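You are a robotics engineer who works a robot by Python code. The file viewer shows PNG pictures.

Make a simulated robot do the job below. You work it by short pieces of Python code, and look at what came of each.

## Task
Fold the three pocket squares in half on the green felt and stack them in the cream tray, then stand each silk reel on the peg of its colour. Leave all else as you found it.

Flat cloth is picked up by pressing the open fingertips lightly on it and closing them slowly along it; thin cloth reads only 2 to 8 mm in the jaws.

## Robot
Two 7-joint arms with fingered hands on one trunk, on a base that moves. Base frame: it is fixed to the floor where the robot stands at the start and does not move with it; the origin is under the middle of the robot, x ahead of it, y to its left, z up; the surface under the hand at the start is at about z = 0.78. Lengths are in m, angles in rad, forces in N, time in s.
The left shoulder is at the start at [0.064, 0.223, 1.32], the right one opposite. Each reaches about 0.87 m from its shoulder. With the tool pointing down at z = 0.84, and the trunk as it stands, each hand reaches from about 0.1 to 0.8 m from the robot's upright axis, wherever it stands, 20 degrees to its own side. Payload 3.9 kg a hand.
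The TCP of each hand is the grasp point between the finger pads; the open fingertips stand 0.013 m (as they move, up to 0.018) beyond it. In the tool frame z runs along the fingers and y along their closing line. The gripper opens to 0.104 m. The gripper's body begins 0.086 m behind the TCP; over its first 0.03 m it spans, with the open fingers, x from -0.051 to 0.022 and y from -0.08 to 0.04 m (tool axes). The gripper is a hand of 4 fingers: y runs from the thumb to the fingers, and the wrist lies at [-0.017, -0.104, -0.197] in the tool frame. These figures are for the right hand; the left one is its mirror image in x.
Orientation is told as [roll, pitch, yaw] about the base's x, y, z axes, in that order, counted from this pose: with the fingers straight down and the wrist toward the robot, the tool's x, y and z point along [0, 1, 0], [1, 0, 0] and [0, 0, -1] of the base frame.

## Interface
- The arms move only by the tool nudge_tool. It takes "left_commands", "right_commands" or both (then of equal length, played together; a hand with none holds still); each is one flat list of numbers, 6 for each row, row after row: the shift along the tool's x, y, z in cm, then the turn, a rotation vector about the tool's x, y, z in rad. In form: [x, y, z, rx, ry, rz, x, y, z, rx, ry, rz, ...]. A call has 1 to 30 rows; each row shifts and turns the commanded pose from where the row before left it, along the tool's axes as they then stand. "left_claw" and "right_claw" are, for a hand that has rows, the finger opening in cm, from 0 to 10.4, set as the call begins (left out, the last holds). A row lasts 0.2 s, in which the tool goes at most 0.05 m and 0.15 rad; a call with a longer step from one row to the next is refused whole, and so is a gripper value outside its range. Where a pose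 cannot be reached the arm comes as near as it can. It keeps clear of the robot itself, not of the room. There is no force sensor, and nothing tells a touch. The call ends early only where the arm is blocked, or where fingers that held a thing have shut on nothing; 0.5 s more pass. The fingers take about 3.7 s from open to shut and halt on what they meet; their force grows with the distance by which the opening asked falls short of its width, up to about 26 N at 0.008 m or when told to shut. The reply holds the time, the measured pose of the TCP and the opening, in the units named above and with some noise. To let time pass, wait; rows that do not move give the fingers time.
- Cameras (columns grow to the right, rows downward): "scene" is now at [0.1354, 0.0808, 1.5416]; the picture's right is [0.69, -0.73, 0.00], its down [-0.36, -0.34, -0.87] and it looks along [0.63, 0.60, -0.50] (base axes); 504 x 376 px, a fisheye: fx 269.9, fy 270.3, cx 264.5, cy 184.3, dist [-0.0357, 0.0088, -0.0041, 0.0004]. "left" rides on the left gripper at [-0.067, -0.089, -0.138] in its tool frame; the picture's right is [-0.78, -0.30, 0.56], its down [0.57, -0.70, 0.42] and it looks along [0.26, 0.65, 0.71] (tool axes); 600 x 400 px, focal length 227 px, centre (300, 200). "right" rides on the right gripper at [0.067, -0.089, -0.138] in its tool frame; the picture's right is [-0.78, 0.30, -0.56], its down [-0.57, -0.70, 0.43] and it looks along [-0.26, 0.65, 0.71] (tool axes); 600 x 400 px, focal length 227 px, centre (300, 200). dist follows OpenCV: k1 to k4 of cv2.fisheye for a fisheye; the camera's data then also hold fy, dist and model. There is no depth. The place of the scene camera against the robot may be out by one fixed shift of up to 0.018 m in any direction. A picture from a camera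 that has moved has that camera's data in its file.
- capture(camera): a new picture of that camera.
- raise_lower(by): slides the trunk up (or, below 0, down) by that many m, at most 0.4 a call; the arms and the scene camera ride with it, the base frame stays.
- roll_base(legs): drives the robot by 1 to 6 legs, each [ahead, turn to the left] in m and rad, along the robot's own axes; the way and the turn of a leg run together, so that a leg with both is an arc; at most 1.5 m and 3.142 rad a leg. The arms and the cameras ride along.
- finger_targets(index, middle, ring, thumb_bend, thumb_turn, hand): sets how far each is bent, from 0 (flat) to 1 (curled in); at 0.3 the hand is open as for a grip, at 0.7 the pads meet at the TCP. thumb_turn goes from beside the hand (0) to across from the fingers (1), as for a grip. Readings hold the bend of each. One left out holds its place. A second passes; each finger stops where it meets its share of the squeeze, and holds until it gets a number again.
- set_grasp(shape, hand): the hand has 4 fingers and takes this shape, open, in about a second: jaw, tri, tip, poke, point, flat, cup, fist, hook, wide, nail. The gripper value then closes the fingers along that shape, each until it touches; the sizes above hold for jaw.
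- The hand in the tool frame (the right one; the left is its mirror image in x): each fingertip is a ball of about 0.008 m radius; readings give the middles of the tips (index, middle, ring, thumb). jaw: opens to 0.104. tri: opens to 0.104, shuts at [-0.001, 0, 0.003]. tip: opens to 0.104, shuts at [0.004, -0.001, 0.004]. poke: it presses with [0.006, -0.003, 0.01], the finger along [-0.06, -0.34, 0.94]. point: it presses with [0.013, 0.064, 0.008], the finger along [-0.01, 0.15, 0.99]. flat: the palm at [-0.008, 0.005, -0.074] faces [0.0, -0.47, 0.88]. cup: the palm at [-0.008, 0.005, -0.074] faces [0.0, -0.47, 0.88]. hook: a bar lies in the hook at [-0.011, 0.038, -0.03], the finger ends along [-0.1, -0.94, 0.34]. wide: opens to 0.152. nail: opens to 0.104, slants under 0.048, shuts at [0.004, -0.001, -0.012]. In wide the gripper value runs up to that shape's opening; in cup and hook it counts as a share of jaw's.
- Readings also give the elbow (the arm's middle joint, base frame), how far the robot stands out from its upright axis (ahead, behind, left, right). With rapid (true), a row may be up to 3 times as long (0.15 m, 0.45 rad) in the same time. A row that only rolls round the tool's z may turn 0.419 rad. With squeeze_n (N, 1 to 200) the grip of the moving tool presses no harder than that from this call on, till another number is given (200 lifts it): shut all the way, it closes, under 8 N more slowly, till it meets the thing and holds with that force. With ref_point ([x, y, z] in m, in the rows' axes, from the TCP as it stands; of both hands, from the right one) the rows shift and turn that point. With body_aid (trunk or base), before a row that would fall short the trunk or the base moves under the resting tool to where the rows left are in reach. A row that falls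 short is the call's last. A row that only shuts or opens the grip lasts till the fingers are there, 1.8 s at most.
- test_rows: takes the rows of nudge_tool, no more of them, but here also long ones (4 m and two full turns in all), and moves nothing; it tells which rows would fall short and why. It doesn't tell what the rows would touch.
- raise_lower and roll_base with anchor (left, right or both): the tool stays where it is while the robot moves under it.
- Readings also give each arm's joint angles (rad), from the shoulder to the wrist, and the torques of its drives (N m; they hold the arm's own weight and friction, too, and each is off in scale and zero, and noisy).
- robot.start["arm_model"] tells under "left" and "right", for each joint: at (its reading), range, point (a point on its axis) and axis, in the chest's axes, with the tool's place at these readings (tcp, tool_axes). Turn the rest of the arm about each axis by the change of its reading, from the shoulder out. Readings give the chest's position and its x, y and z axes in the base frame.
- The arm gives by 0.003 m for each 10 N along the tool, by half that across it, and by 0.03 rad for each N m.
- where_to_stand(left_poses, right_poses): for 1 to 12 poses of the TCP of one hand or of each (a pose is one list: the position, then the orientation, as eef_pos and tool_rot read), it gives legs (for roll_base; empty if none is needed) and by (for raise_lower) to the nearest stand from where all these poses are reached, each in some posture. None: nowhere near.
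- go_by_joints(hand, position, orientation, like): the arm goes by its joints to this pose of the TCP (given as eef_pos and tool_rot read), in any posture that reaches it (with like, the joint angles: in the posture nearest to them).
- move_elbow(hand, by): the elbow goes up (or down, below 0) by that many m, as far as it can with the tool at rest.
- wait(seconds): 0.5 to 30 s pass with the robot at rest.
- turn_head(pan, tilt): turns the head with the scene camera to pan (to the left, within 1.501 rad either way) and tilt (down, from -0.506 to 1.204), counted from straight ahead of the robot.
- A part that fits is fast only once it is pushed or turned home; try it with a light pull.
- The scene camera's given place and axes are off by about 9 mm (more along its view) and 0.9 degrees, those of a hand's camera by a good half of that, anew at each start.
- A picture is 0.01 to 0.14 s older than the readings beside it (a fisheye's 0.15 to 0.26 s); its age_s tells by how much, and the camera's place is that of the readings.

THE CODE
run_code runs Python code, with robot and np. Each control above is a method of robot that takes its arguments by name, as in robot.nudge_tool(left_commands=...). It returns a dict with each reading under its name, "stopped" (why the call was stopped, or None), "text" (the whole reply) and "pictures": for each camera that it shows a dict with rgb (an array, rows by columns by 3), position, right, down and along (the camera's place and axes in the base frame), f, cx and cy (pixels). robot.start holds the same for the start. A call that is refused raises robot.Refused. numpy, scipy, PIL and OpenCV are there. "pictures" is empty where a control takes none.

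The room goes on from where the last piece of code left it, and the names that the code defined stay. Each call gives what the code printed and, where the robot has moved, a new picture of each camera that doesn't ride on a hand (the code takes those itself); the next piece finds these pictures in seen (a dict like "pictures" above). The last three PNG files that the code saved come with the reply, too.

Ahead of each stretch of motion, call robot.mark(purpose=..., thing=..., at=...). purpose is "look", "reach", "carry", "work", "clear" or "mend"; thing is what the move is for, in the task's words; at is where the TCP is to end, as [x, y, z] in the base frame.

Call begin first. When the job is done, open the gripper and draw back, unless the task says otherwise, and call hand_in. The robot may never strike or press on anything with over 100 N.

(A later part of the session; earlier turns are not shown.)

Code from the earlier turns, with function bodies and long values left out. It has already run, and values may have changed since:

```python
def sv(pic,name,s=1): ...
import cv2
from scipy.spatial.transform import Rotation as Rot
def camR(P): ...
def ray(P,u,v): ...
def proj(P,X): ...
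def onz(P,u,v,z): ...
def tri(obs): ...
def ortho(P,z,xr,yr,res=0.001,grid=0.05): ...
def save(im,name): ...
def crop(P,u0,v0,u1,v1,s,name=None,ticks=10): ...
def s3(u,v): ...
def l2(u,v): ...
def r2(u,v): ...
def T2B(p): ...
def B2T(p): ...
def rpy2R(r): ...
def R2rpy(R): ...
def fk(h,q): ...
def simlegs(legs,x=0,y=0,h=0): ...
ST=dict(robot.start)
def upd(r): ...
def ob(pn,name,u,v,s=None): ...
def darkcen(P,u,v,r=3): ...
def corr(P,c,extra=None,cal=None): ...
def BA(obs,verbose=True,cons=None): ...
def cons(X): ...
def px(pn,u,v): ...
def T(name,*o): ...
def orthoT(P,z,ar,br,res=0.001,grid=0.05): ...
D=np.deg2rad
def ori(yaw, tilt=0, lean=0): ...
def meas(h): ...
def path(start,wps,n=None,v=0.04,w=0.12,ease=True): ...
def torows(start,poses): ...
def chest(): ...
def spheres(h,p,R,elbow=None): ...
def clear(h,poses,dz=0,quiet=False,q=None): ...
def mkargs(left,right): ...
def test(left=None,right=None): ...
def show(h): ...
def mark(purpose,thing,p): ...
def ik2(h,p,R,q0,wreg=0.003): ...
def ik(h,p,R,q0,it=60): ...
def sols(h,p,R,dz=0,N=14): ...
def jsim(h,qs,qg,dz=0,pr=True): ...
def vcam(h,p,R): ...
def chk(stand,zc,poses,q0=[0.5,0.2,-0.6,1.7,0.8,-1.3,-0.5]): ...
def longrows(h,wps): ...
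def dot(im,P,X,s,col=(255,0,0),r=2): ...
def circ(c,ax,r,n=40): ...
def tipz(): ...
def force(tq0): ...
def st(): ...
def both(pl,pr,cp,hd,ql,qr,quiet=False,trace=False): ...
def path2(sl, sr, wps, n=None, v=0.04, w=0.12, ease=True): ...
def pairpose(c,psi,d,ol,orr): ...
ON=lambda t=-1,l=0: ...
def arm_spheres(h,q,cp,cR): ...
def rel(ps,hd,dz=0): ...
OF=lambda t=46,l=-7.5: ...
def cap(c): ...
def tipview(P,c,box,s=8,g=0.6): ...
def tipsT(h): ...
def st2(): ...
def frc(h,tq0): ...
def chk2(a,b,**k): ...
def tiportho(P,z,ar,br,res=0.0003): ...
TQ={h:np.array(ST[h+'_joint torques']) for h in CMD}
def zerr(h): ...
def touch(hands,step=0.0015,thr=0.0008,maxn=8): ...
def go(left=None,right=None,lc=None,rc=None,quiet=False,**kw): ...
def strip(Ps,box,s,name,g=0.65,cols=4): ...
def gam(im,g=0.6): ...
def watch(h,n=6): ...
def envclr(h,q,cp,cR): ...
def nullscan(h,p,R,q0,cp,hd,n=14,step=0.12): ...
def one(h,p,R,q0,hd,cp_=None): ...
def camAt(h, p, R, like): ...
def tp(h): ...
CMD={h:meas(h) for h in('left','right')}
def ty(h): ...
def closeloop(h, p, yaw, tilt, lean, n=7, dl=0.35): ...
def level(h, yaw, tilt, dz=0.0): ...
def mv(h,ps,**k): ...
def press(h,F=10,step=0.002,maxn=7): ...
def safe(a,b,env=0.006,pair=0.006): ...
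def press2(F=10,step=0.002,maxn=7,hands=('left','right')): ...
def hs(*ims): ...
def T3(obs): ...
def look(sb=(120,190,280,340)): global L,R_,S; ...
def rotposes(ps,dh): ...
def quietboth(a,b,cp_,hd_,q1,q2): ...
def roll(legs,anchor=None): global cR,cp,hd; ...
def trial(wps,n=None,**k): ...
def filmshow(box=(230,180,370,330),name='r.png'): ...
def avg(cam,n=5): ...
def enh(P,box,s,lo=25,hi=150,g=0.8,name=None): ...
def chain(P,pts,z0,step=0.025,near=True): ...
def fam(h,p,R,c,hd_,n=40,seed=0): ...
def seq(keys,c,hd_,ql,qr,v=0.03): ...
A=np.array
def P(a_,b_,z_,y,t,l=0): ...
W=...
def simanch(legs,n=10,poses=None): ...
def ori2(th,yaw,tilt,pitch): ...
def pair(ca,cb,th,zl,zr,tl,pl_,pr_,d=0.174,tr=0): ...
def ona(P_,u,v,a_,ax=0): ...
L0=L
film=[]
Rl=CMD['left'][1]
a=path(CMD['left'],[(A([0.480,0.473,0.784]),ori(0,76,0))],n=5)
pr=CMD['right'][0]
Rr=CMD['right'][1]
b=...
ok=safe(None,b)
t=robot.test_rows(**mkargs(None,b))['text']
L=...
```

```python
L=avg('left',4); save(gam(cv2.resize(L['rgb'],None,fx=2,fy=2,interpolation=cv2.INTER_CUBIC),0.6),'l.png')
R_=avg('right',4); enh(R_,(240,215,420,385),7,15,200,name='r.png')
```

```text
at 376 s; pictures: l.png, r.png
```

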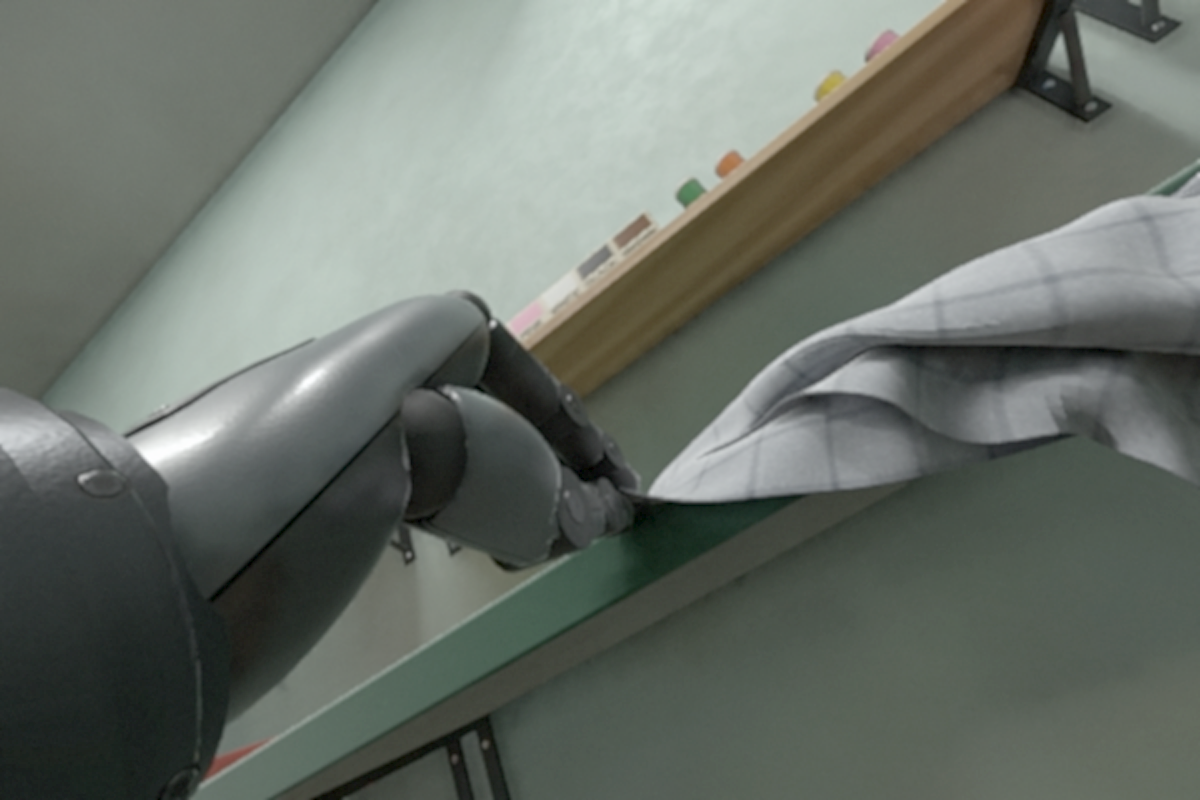

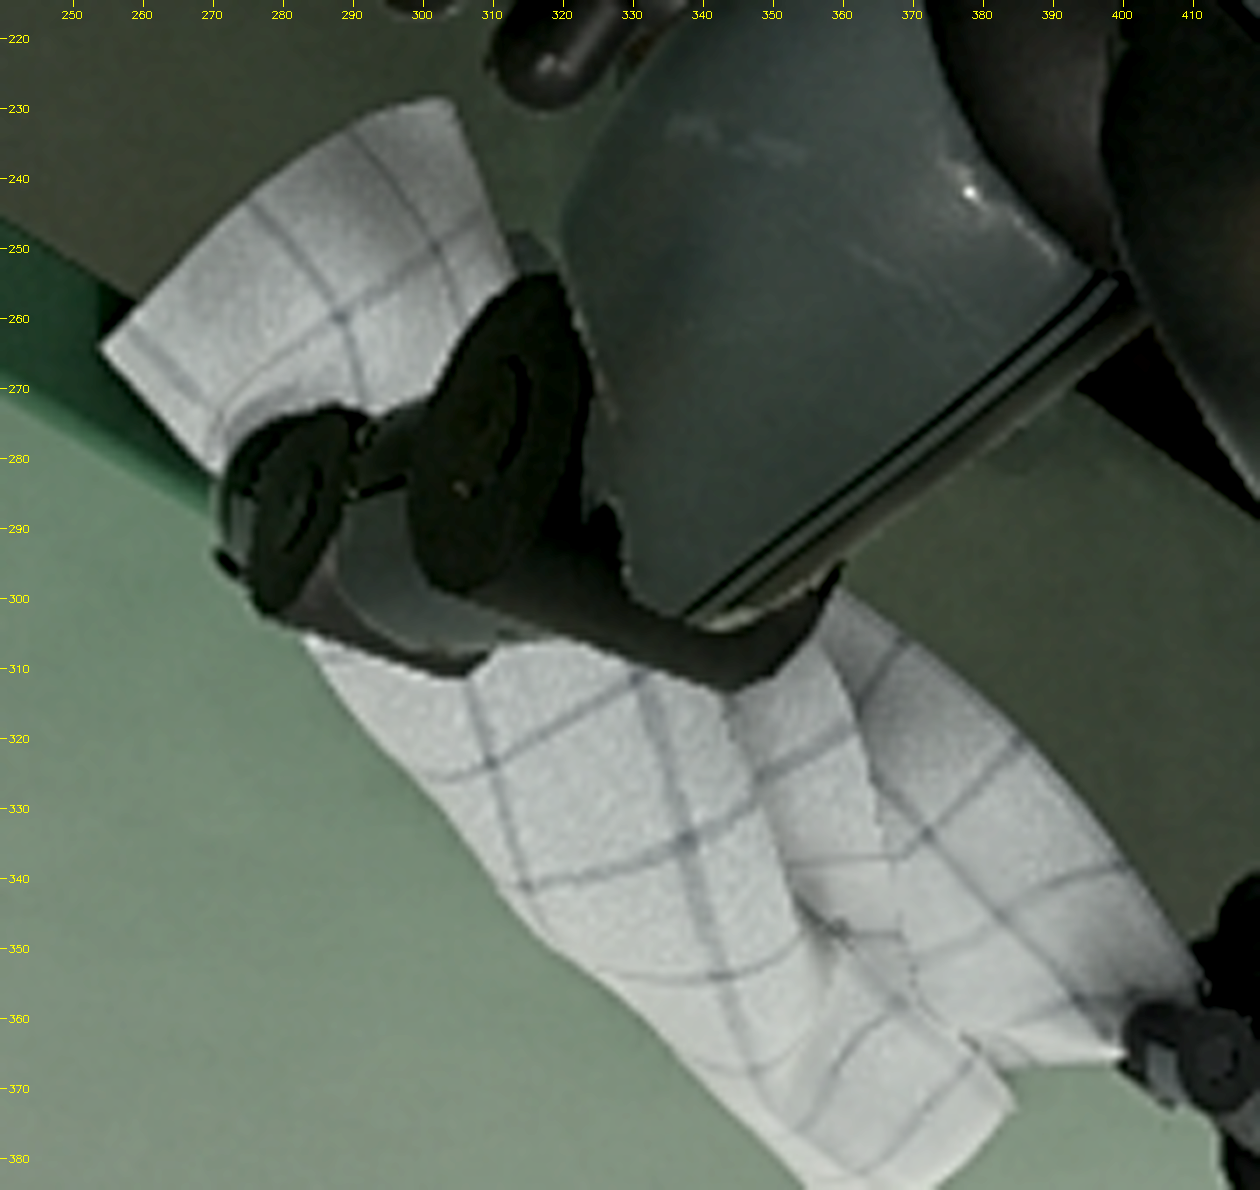

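```python
wps=[(P(0.50,0.478,0.86,-3,68),P(0.41,0.25,0.81,165,72)),
     (P(0.55,0.48,1.00,-14,54),P(0.40,0.27,0.86,130,70)),
     (P(0.575,0.48,1.125,-25,45),P(0.42,0.32,0.90,105,70))]
a,b,ok=trial(wps,n=16); print(W if False else '')
```

```text
{'env': (0.053, 0, 'left', 'ring', 'table'), 'pair': (0.085, 2, 'cam', 'kn'), 'ik': (0.0274, 5, 'right'), 'marg': (0.03, 3, 'right', 5), 'swmin': (0.295, 10, 'right'), 'swmax': (0.52, 0, 'left')} 
   ql [ 0.33  1.03 -0.52  2.37 -0.03 -0.93  0.8 ] qr [-0.35  0.42 -0.44  2.25 -2.59  0.64  1.24]
False right hand would fall short: row 6, 7, 8, 9, 10 (row 6: joint 5, 7 at its end (1 is at the shoulder); short by 0.003 m and 0.052 rad; another posture of the arm
at 376 s; pictures: scene
```

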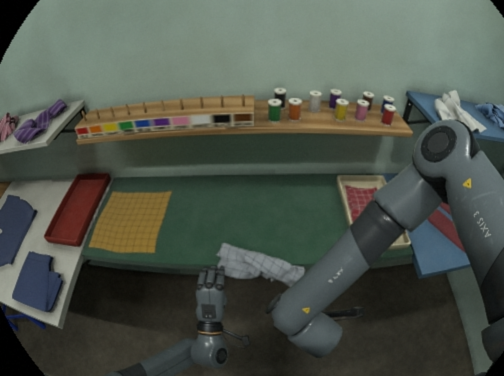

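```python
wps=[(P(0.50,0.478,0.86,-3,68),P(0.415,0.25,0.81,176,68)),
     (P(0.55,0.48,1.00,-14,54),P(0.42,0.255,0.85,165,58)),
     (P(0.575,0.48,1.125,-25,45),P(0.43,0.27,0.89,150,50))]
a,b,ok=trial(wps,n=15)
if ok:
    mark('work','grey pocket square',wps[-1][0][0])
    go(a,b); L=avg('left',2); R_=avg('right',2); S=avg('scene',3)
    save(gam(cv2.resize(L['rgb'],None,fx=1.8,fy=1.8),0.6),'l.png'); save(gam(cv2.resize(R_['rgb'],None,fx=1.8,fy=1.8),0.6),'r.png'); enh(S,(150,90,300,280),6,15,170,name='s.png')
```

```text
{'env': (0.053, 0, 'left', 'index', 'table'), 'pair': (0.089, 2, 'cam', 'kn'), 'ik': (0.0002, 8, 'left'), 'marg': (0.14, 14, 'left', 4), 'swmin': (0.298, 12, 'left'), 'swmax': (0.52, 0, 'left')} 
   ql [ 0.33  1.02 -0.52  2.37 -0.03 -0.93  0.79] qr [ 1.47  1.08 -1.75  2.13 -1.99  0.75  1.89]
True reach ok
left t 379.4 pos [0.5742 0.4801 1.1258] err [-0.0008  0.0001  0.0008] rot [0.001 0.004 0.005] w 0.0 tq [9.32, 4.75, 5.46, 3.57, -1.32, 0.54, 0.14]
right t 379.4 pos [0.4307 0.2705 0.8912] err [0.0007 0.0005 0.0012] rot [0.002 0.003 0.001] w 0.0504 tq [13.75, 2.68, 5.84, -1.93, 0.38, -0.17, -0.07]
at 380 s; pictures: scene, l.png, r.png, s.png
```

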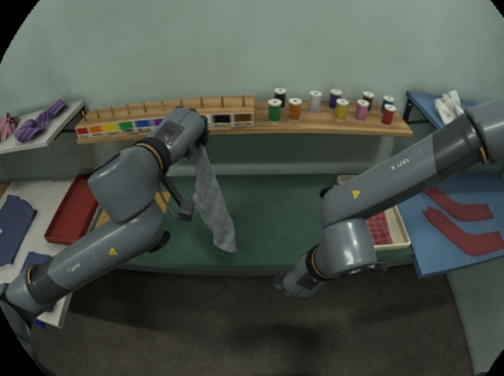

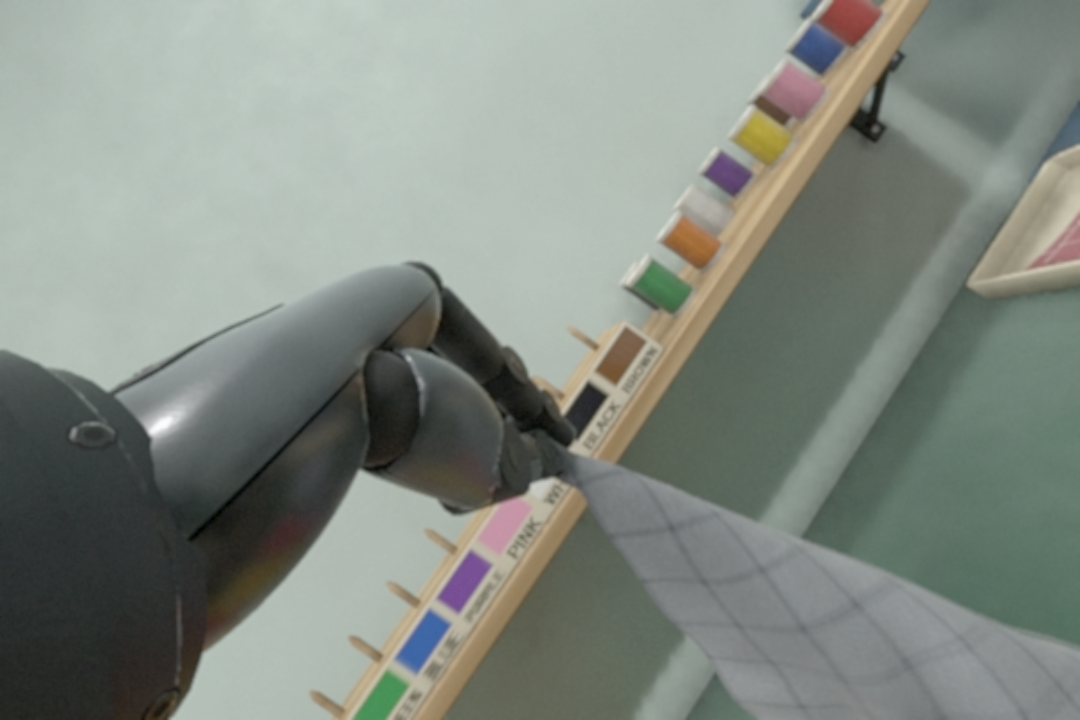

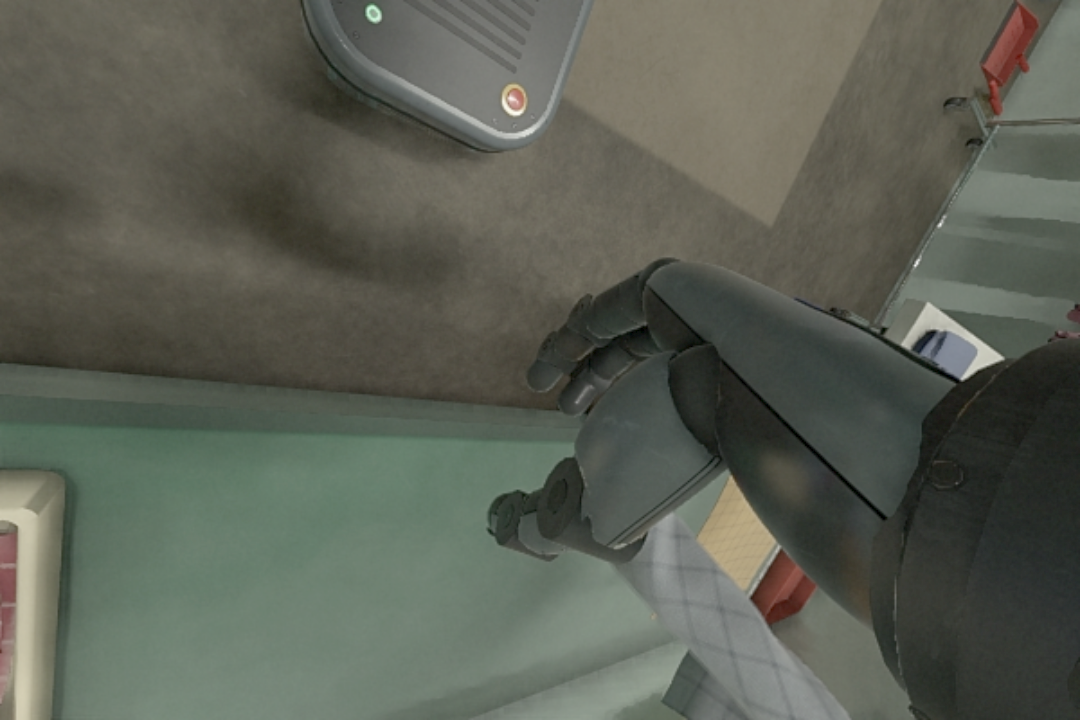

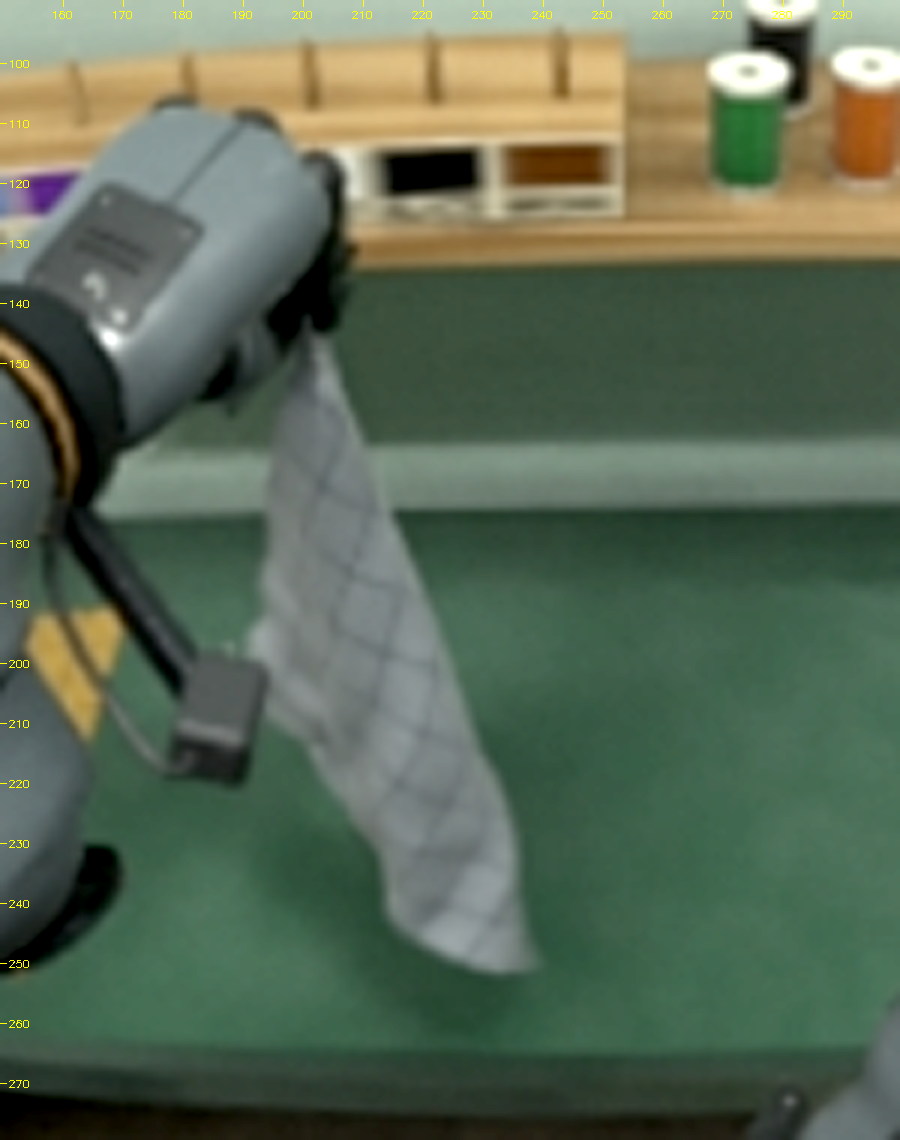

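```python
R_=avg('right',4); S=avg('scene',6); L=avg('left',3); C=corr(S,'S')
enh(R_,(320,270,480,400),7,30,170,name='r.png'); enh(S,(175,135,255,260),9,30,170,name='s.png')
print(B2T(R_['position']),B2T(C['position']),B2T(L['position']))
for n,o in [('bottom',[(C,239,250),(R_,350,300)])]:
    t=tri(o); X=t[0] if isinstance(t,tuple) else t
    print(n,B2T(X).round(3),[(proj(P_,X)-[u,v]).round(1).tolist() for P_,u,v in o])
pin=CMD['left'][0]
def onsphere(P_,u,v,c,r):
    o,d=ray(P_,u,v); o=B2T(o); d=B2T(d); d=d/np.linalg.norm(d); w=c-o; t=w@d; h2=r*r-(w@w-t*t)
    if h2<0: return None
    return [(o+d*(t+s*np.sqrt(h2))).round(3) for s in(-1,1)]
for uv in [(369,389),(383,361),(363,342)]: print(uv,onsphere(R_,*uv,pin,0.232))
print(onsphere(C,191,197,pin,0.232),onsphere(C,239,250,pin,0.33))
```

```text
[0.3522 0.1681 1.0144] [0.1499 0.3554 1.4118] [0.4007 0.4565 1.1457]
bottom [0.519 0.409 0.856] [[1.6, -5.1], [2.3, -10.4]]
(369, 389) [array([0.513, 0.329, 0.96 ]), array([0.662, 0.477, 0.91 ])]
(383, 361) [array([0.499, 0.345, 0.952]), array([0.625, 0.497, 0.899])]
(363, 342) None
[array([0.358, 0.436, 1.195]), array([0.632, 0.543, 0.909])] [array([0.275, 0.376, 1.215]), array([0.537, 0.418, 0.803])]
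at 384 s; pictures: r.png, s.png
```

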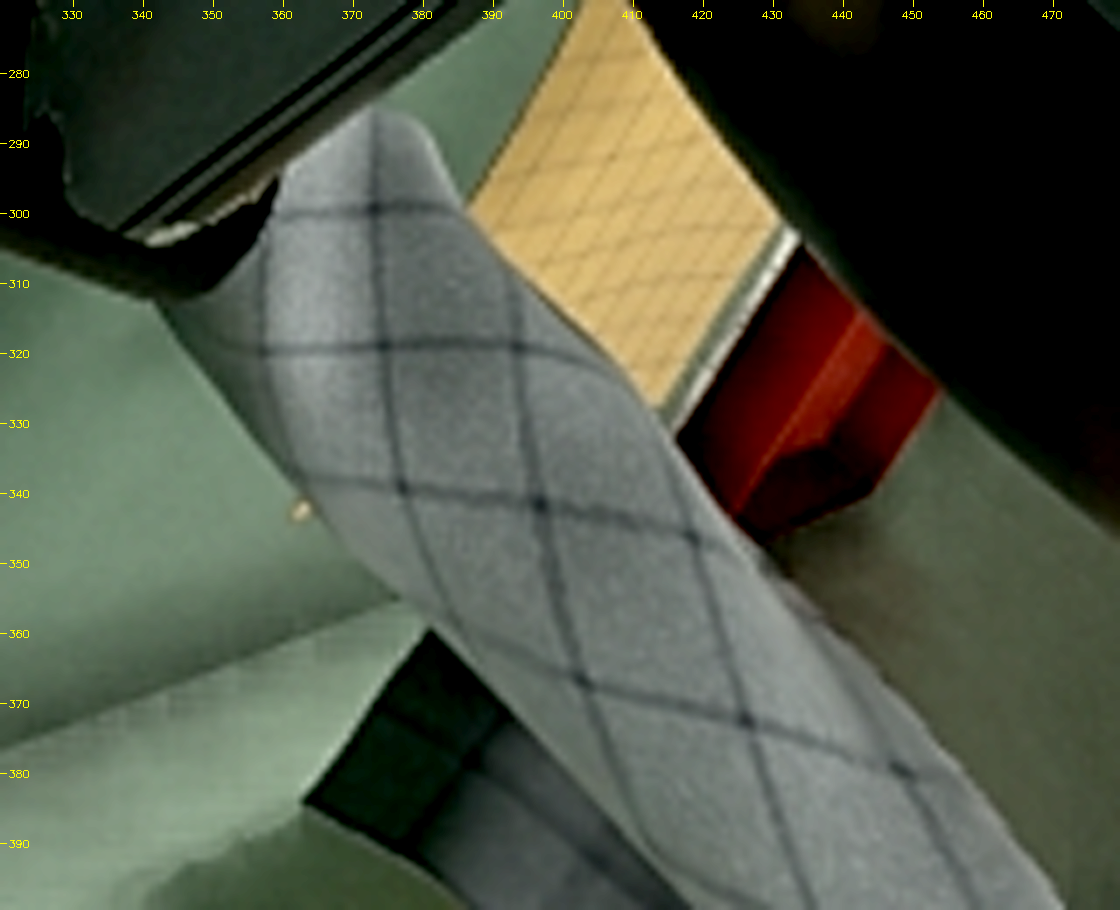

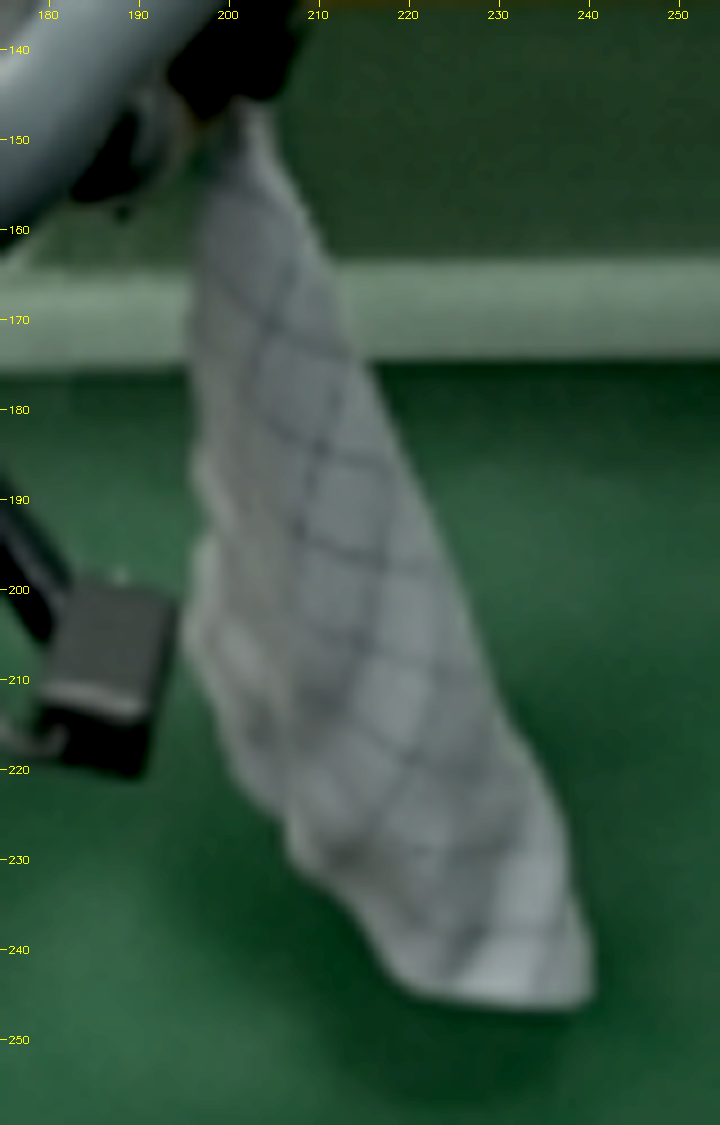

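```python
def oz(psi,yaw,t,l=0): return Rot.from_euler('z',D(psi)).as_matrix()@ori(yaw,t,l)
wps=[((A([0.565,0.475,1.127]),oz(-65,0,28)),(A([0.43,0.26,0.89]),oz(25,125,48))),
     ((A([0.555,0.47,1.128]),oz(-125,0,12)),(A([0.455,0.27,0.905]),oz(55,90,58)))]
a,b,ok=trial(wps,n=18)
for ph in (30,45,60,75,90):
    b2=path(b[-1],[(A([0.555-0.06*np.cos(D(ph)),0.47-0.06*np.sin(D(ph)),0.905]),oz(ph,90,62))],n=6); print(ph,end=' '); safe(a,b+b2)
```

```text
{'env': (0.116, 7, 'left', 'ring', 'rack'), 'pair': (0.173, 0, 'cam', 'housing'), 'ik': (0.0003, 4, 'left'), 'marg': (0.13, 0, 'left', 4), 'swmin': (0.302, 0, 'left'), 'swmax': (0.566, 17, 'left')} 
   ql [ 1.27  0.92 -0.77  1.31  2.29 -1.8  -1.29] qr [ 0.78  1.24 -1.37  1.79 -0.43  0.8  -0.01]
True reach ok
30 {'env': (0.116, 7, 'left', 'ring', 'rack'), 'pair': (0.173, 0, 'cam', 'housing'), 'ik': (0.0003, 4, 'left'), 'marg': (0.13, 0, 'left', 4), 'swmin': (0.302, 0, 'left'), 'swmax': (0.566, 23, 'left')} 
   ql [ 1.29  0.93 -0.79  1.31  2.31 -1.79 -1.3 ] qr [ 0.87  0.81 -1.47  1.8  -0.48 -0.02  0.23]
45 {'env': (0.116, 7, 'left', 'ring', 'rack'), 'pair': (0.173, 0, 'cam', 'housing'), 'ik': (0.0003, 4, 'left'), 'marg': (0.13, 0, 'left', 4), 'swmin': (0.302, 0, 'left'), 'swmax': (0.566, 23, 'left')} 
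   ql [ 1.29  0.93 -0.79  1.31  2.31 -1.79 -1.3 ] qr [ 0.9   0.81 -1.42  1.63 -0.45  0.4   0.14]
60 {'env': (0.116, 7, 'left', 'ring', 'rack'), 'pair': (0.173, 0, 'cam', 'housing'), 'ik': (0.0003, 4, 'left'), 'marg': (0.13, 0, 'left', 4), 'swmin': (0.302, 0, 'left'), 'swmax': (0.566, 23, 'left')} 
   ql [ 1.29  0.93 -0.79  1.31  2.31 -1.79 -1.3 ] qr [ 0.99  0.74 -1.43  1.38 -0.42  0.8   0.04]
75 {'env': (0.074, 23, 'right', 'wrist', 'shelf'), 'pair': (0.173, 0, 'cam', 'housing'), 'ik': (0.0003, 4, 'left'), 'marg': (0.13, 0, 'left', 4), 'swmin': (0.302, 0, 'left'), 'swmax': (0.572, 23, 'right')} 
   ql [ 1.29  0.93 -0.79  1.31  2.31 -1.79 -1.3 ] qr [ 1.09  0.57 -1.48  1.02 -0.4   1.21 -0.08]
90 {'env': (0.019, 23, 'right', 'wrist', 'shelf'), 'pair': (0.173, 0, 'cam', 'housing'), 'ik': (0.0003, 23, 'right'), 'marg': (0.13, 0, 'left', 4), 'swmin': (0.302, 0, 'left'), 'swmax': (0.632, 23, 'right')} 
   ql [ 1.29  0.93 -0.79  1.31  2.31 -1.79 -1.3 ] qr [ 1.21  0.21 -1.68  0.33 -0.28  1.72 -0.29]
at 384 s; pictures: scene
```

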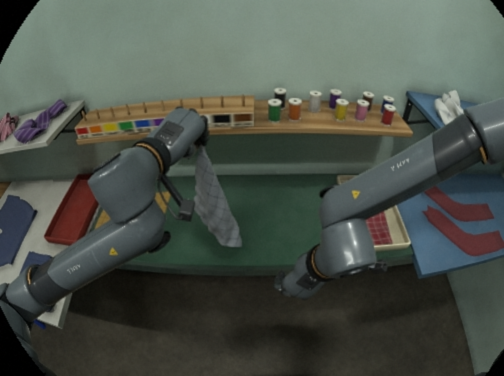

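```python
print(CMD['left'][0],meas('left')[0],CMD['right'][0],meas('right')[0])
wps=[((A([0.565,0.475,1.127]),oz(-65,0,28)),(A([0.43,0.26,0.89]),oz(25,125,48))),
     ((A([0.555,0.47,1.128]),oz(-122,0,12)),(A([0.455,0.27,0.905]),oz(55,90,58)))]
a,b,ok=trial(wps,n=18)
if ok:
    mark('work','grey pocket square',wps[-1][0][0])
    go(a,b); upd(robot.wait(seconds=1.5))
    L=cap('left'); R_=cap('right'); S=cap('scene')
    save(gam(cv2.resize(L['rgb'],None,fx=1.8,fy=1.8),0.6),'l.png'); save(gam(cv2.resize(R_['rgb'],None,fx=1.8,fy=1.8),0.6),'r.png'); enh(S,(150,90,300,280),6,15,170,name='s.png')
```

```text
[0.575 0.48  1.125] [0.5742 0.4801 1.1258] [0.43 0.27 0.89] [0.4307 0.2705 0.8912]
{'env': (0.117, 8, 'left', 'ring', 'rack'), 'pair': (0.172, 0, 'cam', 'housing'), 'ik': (0.0002, 4, 'left'), 'marg': (0.13, 0, 'left', 4), 'swmin': (0.302, 0, 'left'), 'swmax': (0.56, 17, 'left')} 
   ql [ 1.24  0.93 -0.72  1.35  2.27 -1.77 -1.24] qr [ 0.78  1.24 -1.37  1.79 -0.43  0.8  -0.01]
True reach ok
left t 388.0 pos [0.5549 0.4694 1.1282] err [-0.0001 -0.0006  0.0002] rot [ 0.003 -0.001  0.004] w 0.0 tq [18.54, 5.53, 6.62, 1.76, 0.09, 0.18, 0.14]
right t 388.0 pos [0.4553 0.2698 0.9054] err [ 0.0003 -0.0002  0.0004] rot [ 0.003 -0.002 -0.003] w 0.0504 tq [13.55, 6.74, 7.71, 1.89, 0.69, 0.4, -0.03]
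at 390 s; pictures: scene, l.png, r.png, s.png
```

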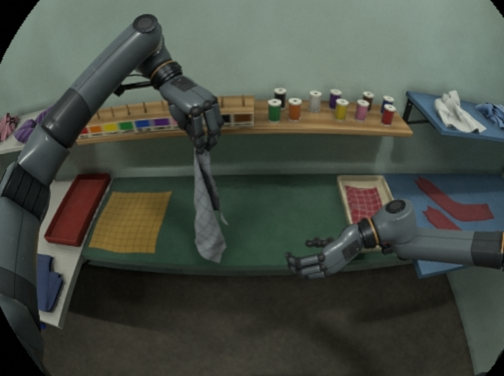

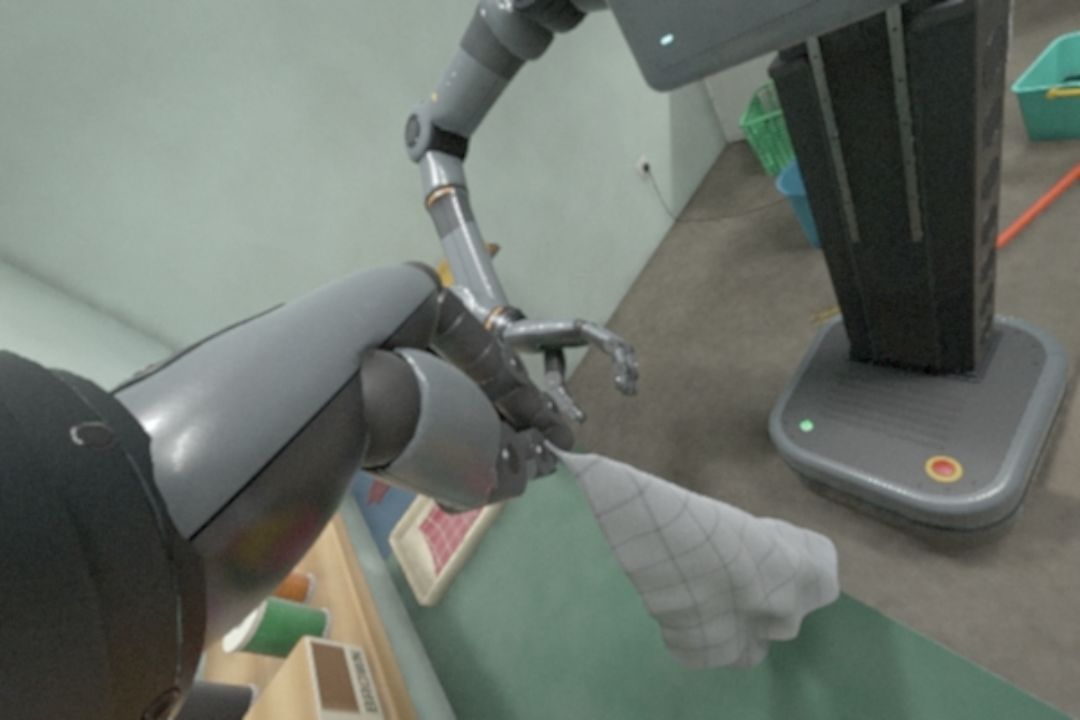

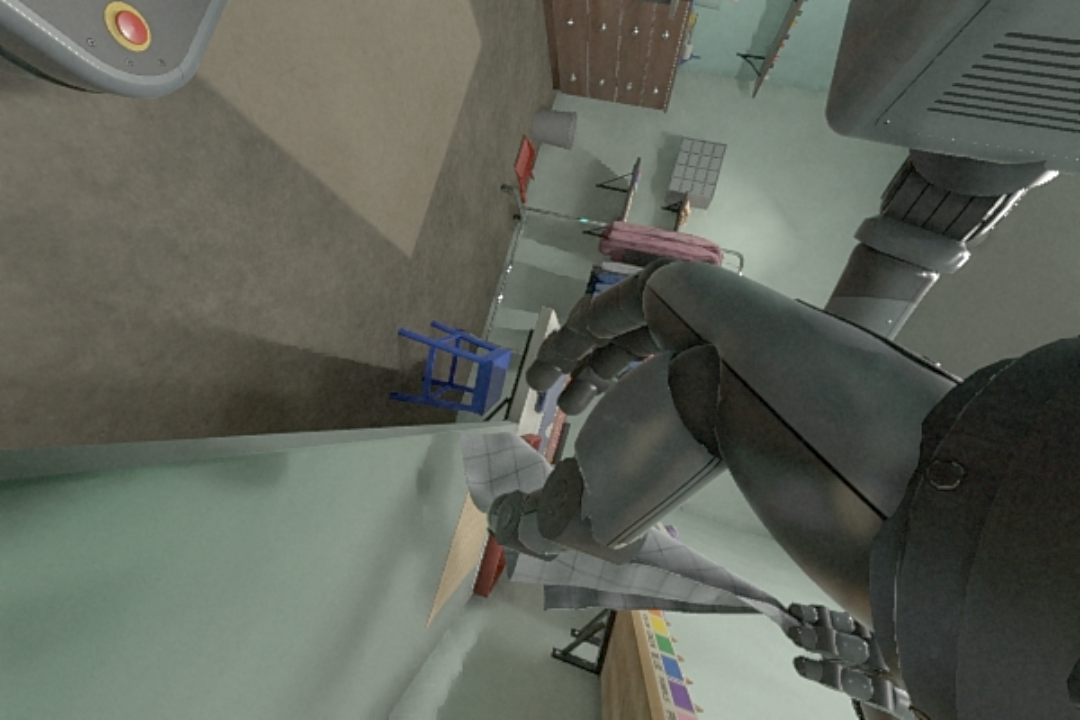

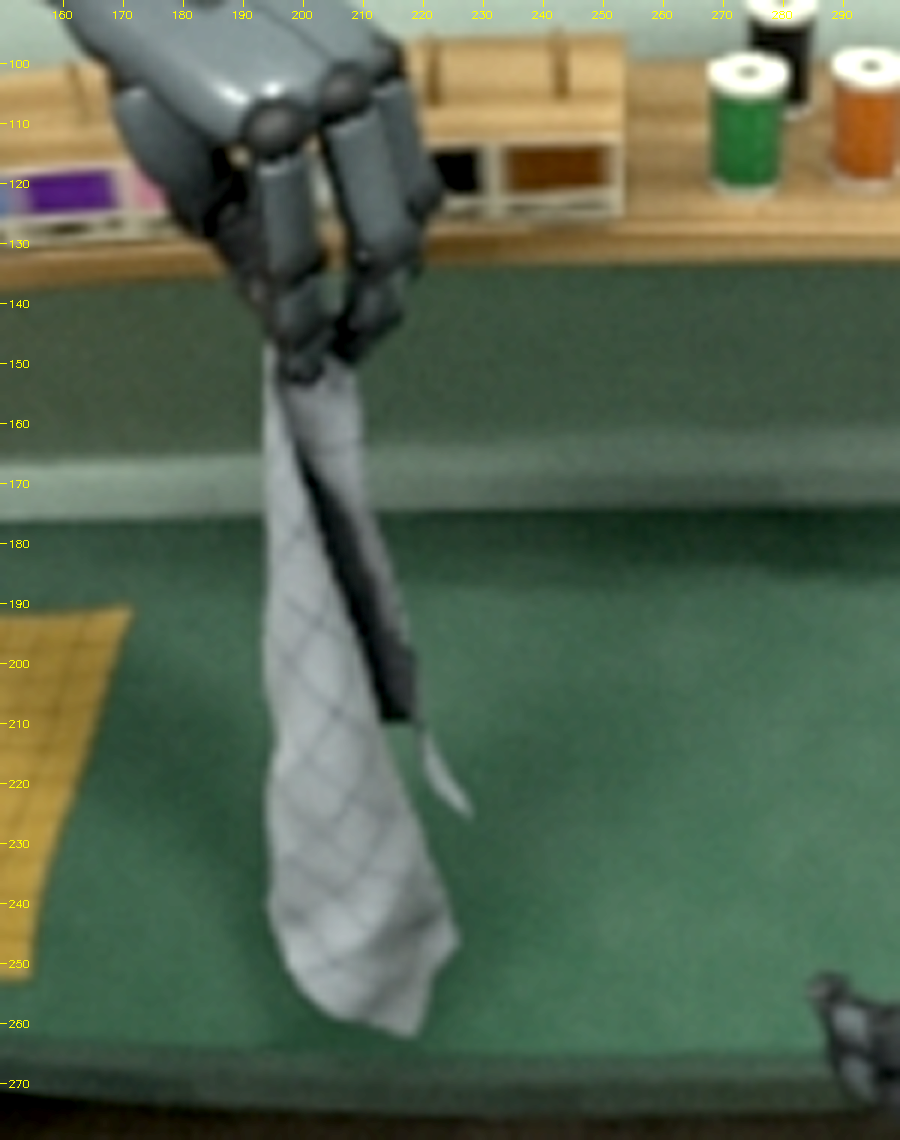

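```python
S=avg('scene',4); L=avg('left',4); R_=avg('right',4)
enh(S,(160,90,300,290),5,lo=15,hi=200,name='s.png')
sv(R_,'r.png',2); sv(L,'l.png',2)
```

```text
at 391 s; pictures: s.png, r.png, l.png
```

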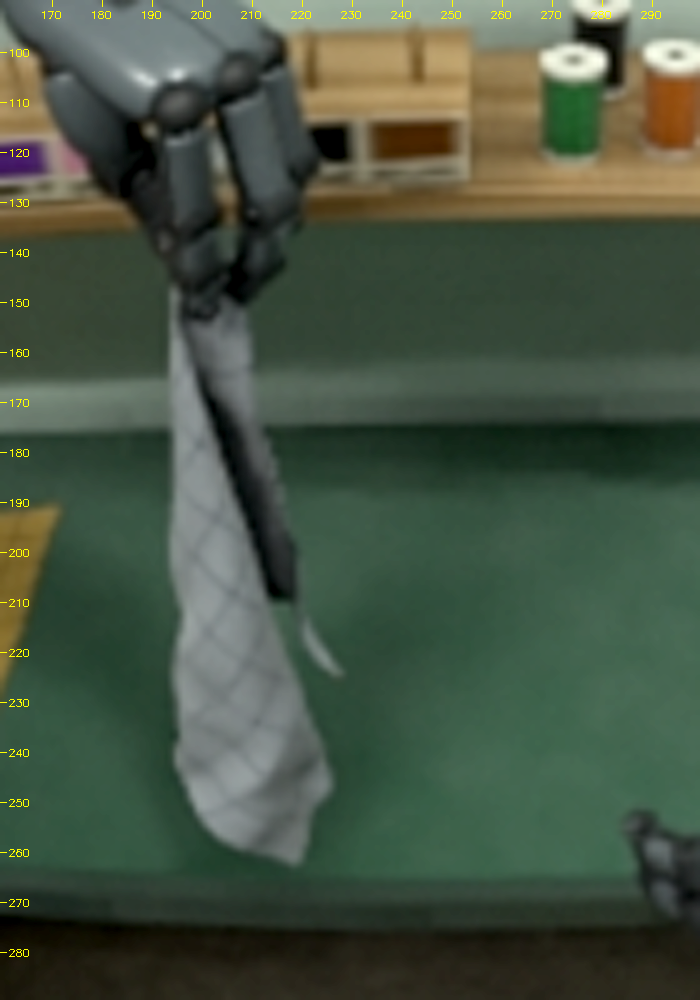

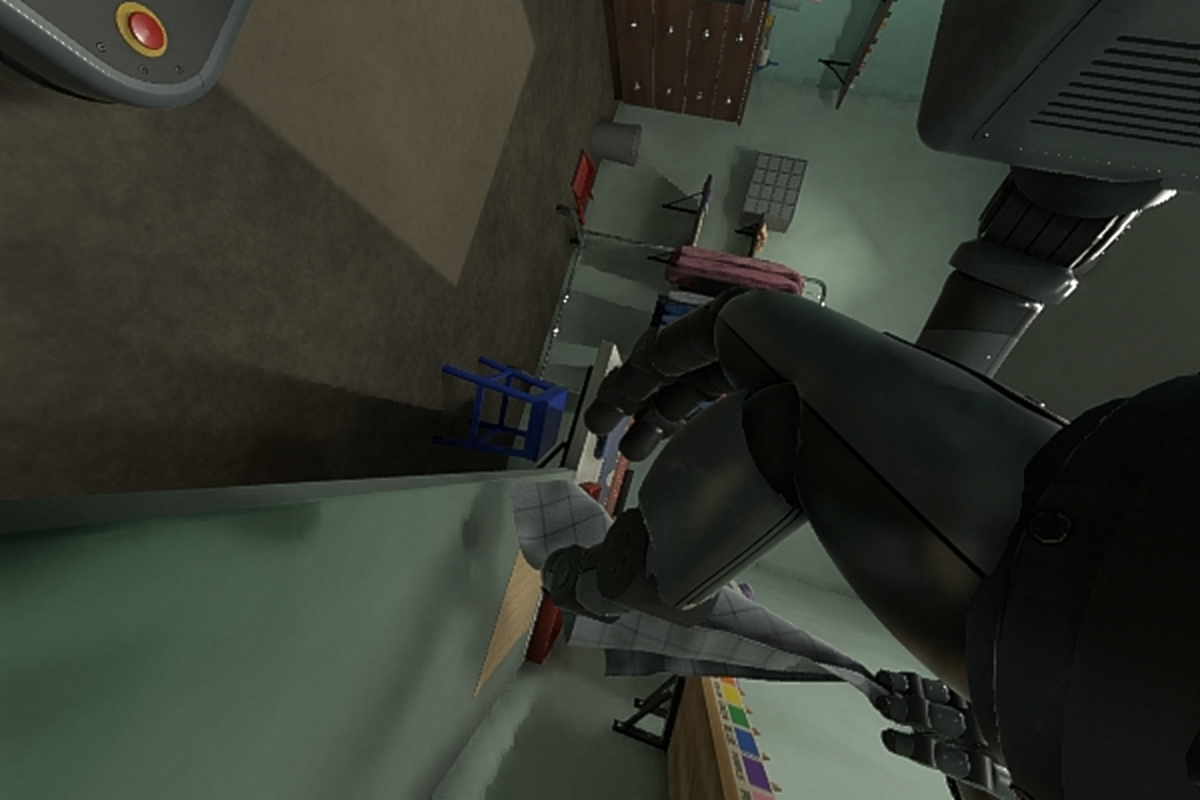

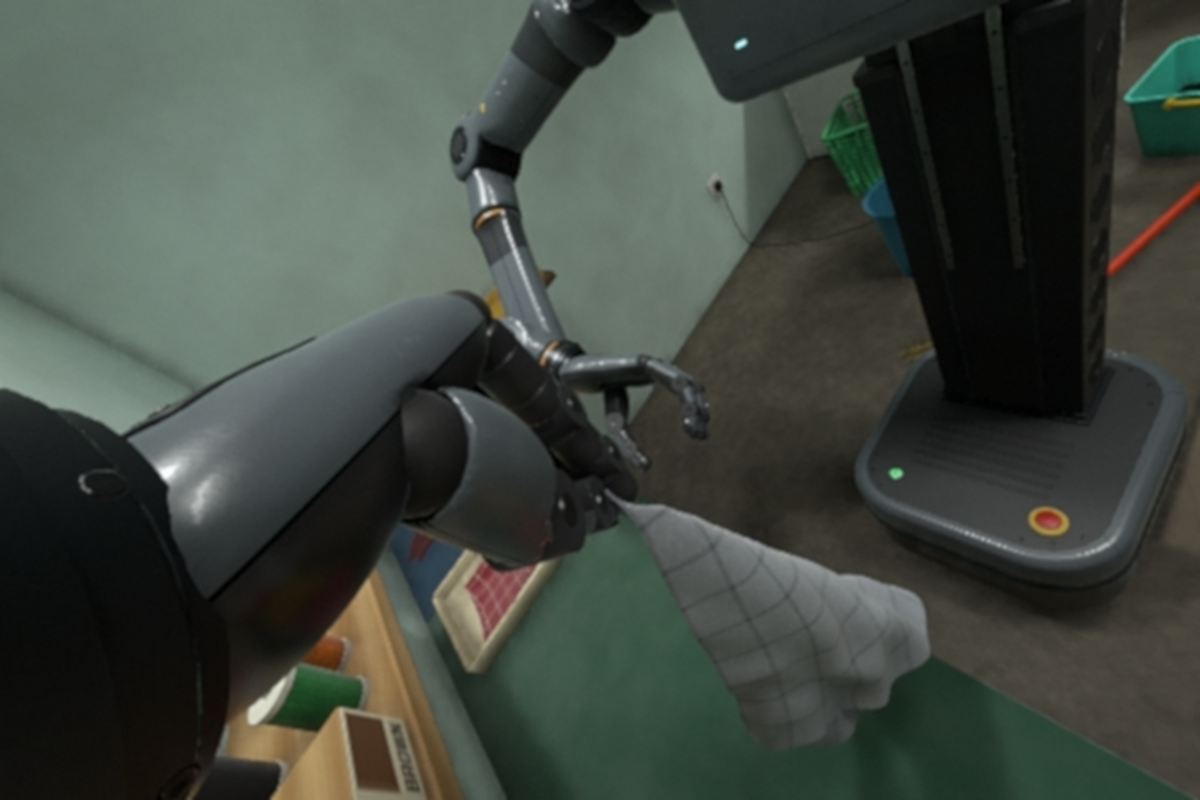

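```python
enh(R_,(240,220,460,360),6,lo=5,hi=130,name='r.png')
Sc=corr(S,'S')
pin=A(meas('left')[0]); print(pin)
for nm,uv in (('wing1',(226,246)),('wing2a',(228,225)),('wing2b',(215,209)),('bottom',(219,262))):
    print(nm,onsphere(Sc,*uv,pin,0.235),onsphere(Sc,*uv,pin,0.33))
print(T3([(Sc,215,209),(R_,303,337)]),T3([(Sc,228,225),(R_,284,322)]),T3([(Sc,219,262),(R_,257,241)]))
print(B2T(S['position']),B2T(R_['position']),B2T(L['position']))
```

```text
[0.5548 0.4695 1.1282]
wing1 [array([0.331, 0.4  , 1.137]), array([0.482, 0.437, 0.907])] [array([0.259, 0.382, 1.246]), array([0.553, 0.454, 0.799])]
wing2a [array([0.337, 0.394, 1.172]), array([0.551, 0.438, 0.895])] [array([0.267, 0.379, 1.262]), array([0.621, 0.453, 0.805])]
wing2b [array([0.339, 0.406, 1.196]), array([0.601, 0.476, 0.898])] [array([0.271, 0.387, 1.274]), array([0.669, 0.494, 0.82 ])]
bottom [array([0.328, 0.413, 1.101]), array([0.424, 0.444, 0.935])] [array([0.253, 0.388, 1.233]), array([0.499, 0.468, 0.803])]
[0.594 0.468 0.922] [0.57  0.437 0.89 ] [0.489 0.466 0.815]
[0.1502 0.3433 1.4157] [0.4401 0.0937 0.9231] [0.5604 0.6026 1.2455]
at 391 s; pictures: r.png
```

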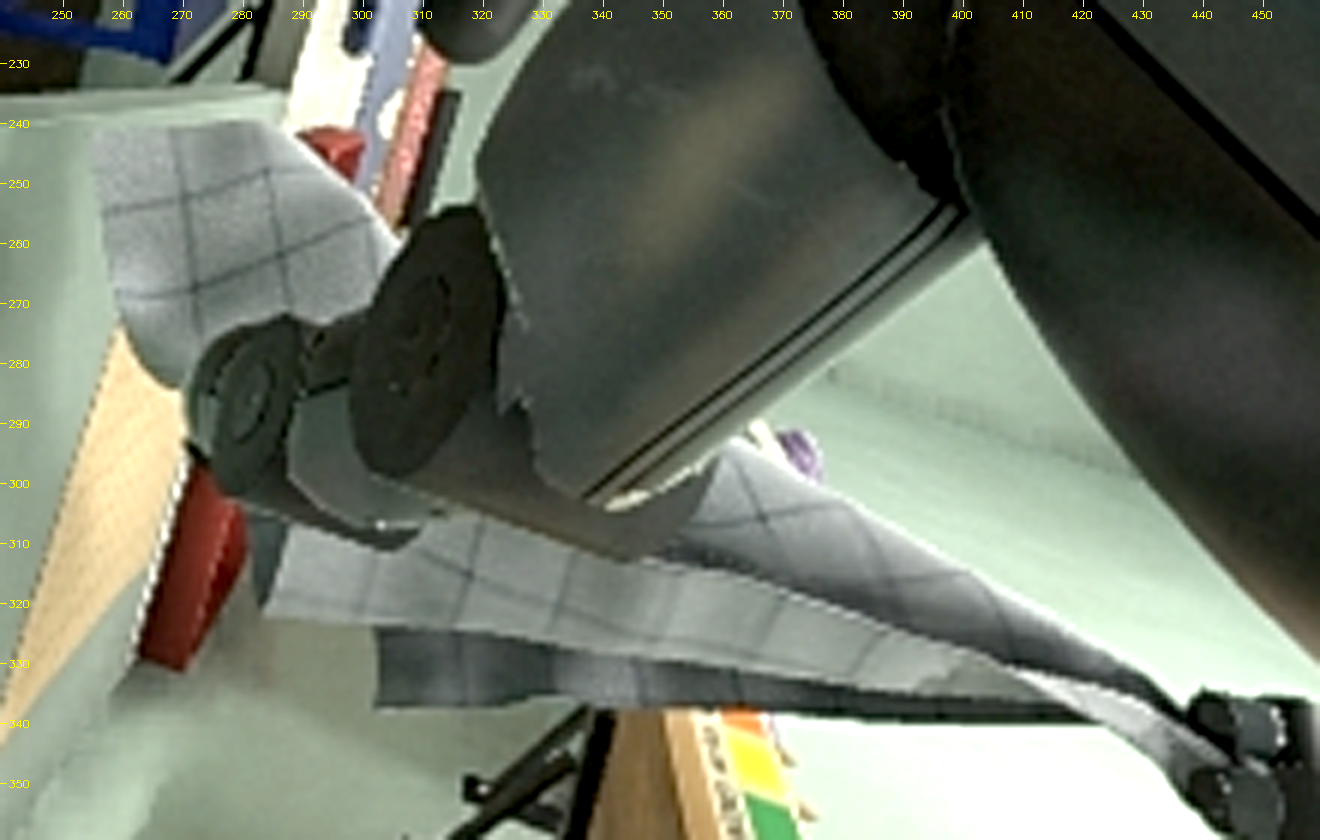

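```python
cands={'dark':(0.594,0.468,0.922),'light':(0.57,0.437,0.89),'bottom':(0.489,0.466,0.815)}
for k,p in cands.items():
    print(k,[np.round(proj(P_,T2B(A(p))),1) for P_ in (Sc,R_,L)])
for o in ([(Sc,215,209),(R_,303,337)],[(Sc,218,209),(R_,302,324)],[(Sc,228,225),(R_,284,322)],[(Sc,218,209),(R_,284,322)],[(Sc,228,225),(R_,288,305)],[(Sc,219,262),(R_,257,241)],[(Sc,226,246),(R_,282,240)]):
    X,r=tri(o); print([x[1:] for x in o],B2T(X).round(3),r, np.linalg.norm(B2T(X)-pin).round(3))
enh(L,(300,230,480,390),6,lo=20,hi=150,name='l.png')
S=avg('scene',10); enh(S,(185,140,245,270),9,lo=15,hi=200,name='s.png')
R_=avg('right',8); enh(R_,(270,285,450,360),8,lo=10,hi=130,name='r.png')
```

```text
dark [array([216.4, 204.5]), array([301. , 328.4]), array([381.3, 345. ])]
light [array([229.3, 220.3]), array([282.1, 312.7]), array([380.2, 319. ])]
bottom [array([219. , 263.2]), array([257.3, 242.3]), array([439.3, 297.1])]
[(215, 209), (303, 337)] [0.594 0.468 0.922] [0.0117, 0.0117] 0.21
[(218, 209), (302, 324)] [0.583 0.462 0.92 ] [0.0021, 0.0021] 0.21
[(228, 225), (284, 322)] [0.57  0.437 0.89 ] [0.0123, 0.0123] 0.241
[(218, 209), (284, 322)] [0.597 0.469 0.896] [0.0037, 0.0037] 0.236
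[(228, 225), (288, 305)] [0.555 0.438 0.894] [0.0025, 0.0025] 0.237
[(219, 262), (257, 241)] [0.489 0.466 0.815] [0.0026, 0.0026] 0.32
[(226, 246), (282, 240)] [0.486 0.441 0.868] [0.0178, 0.0178] 0.27
at 391 s; pictures: l.png, s.png, r.png
```

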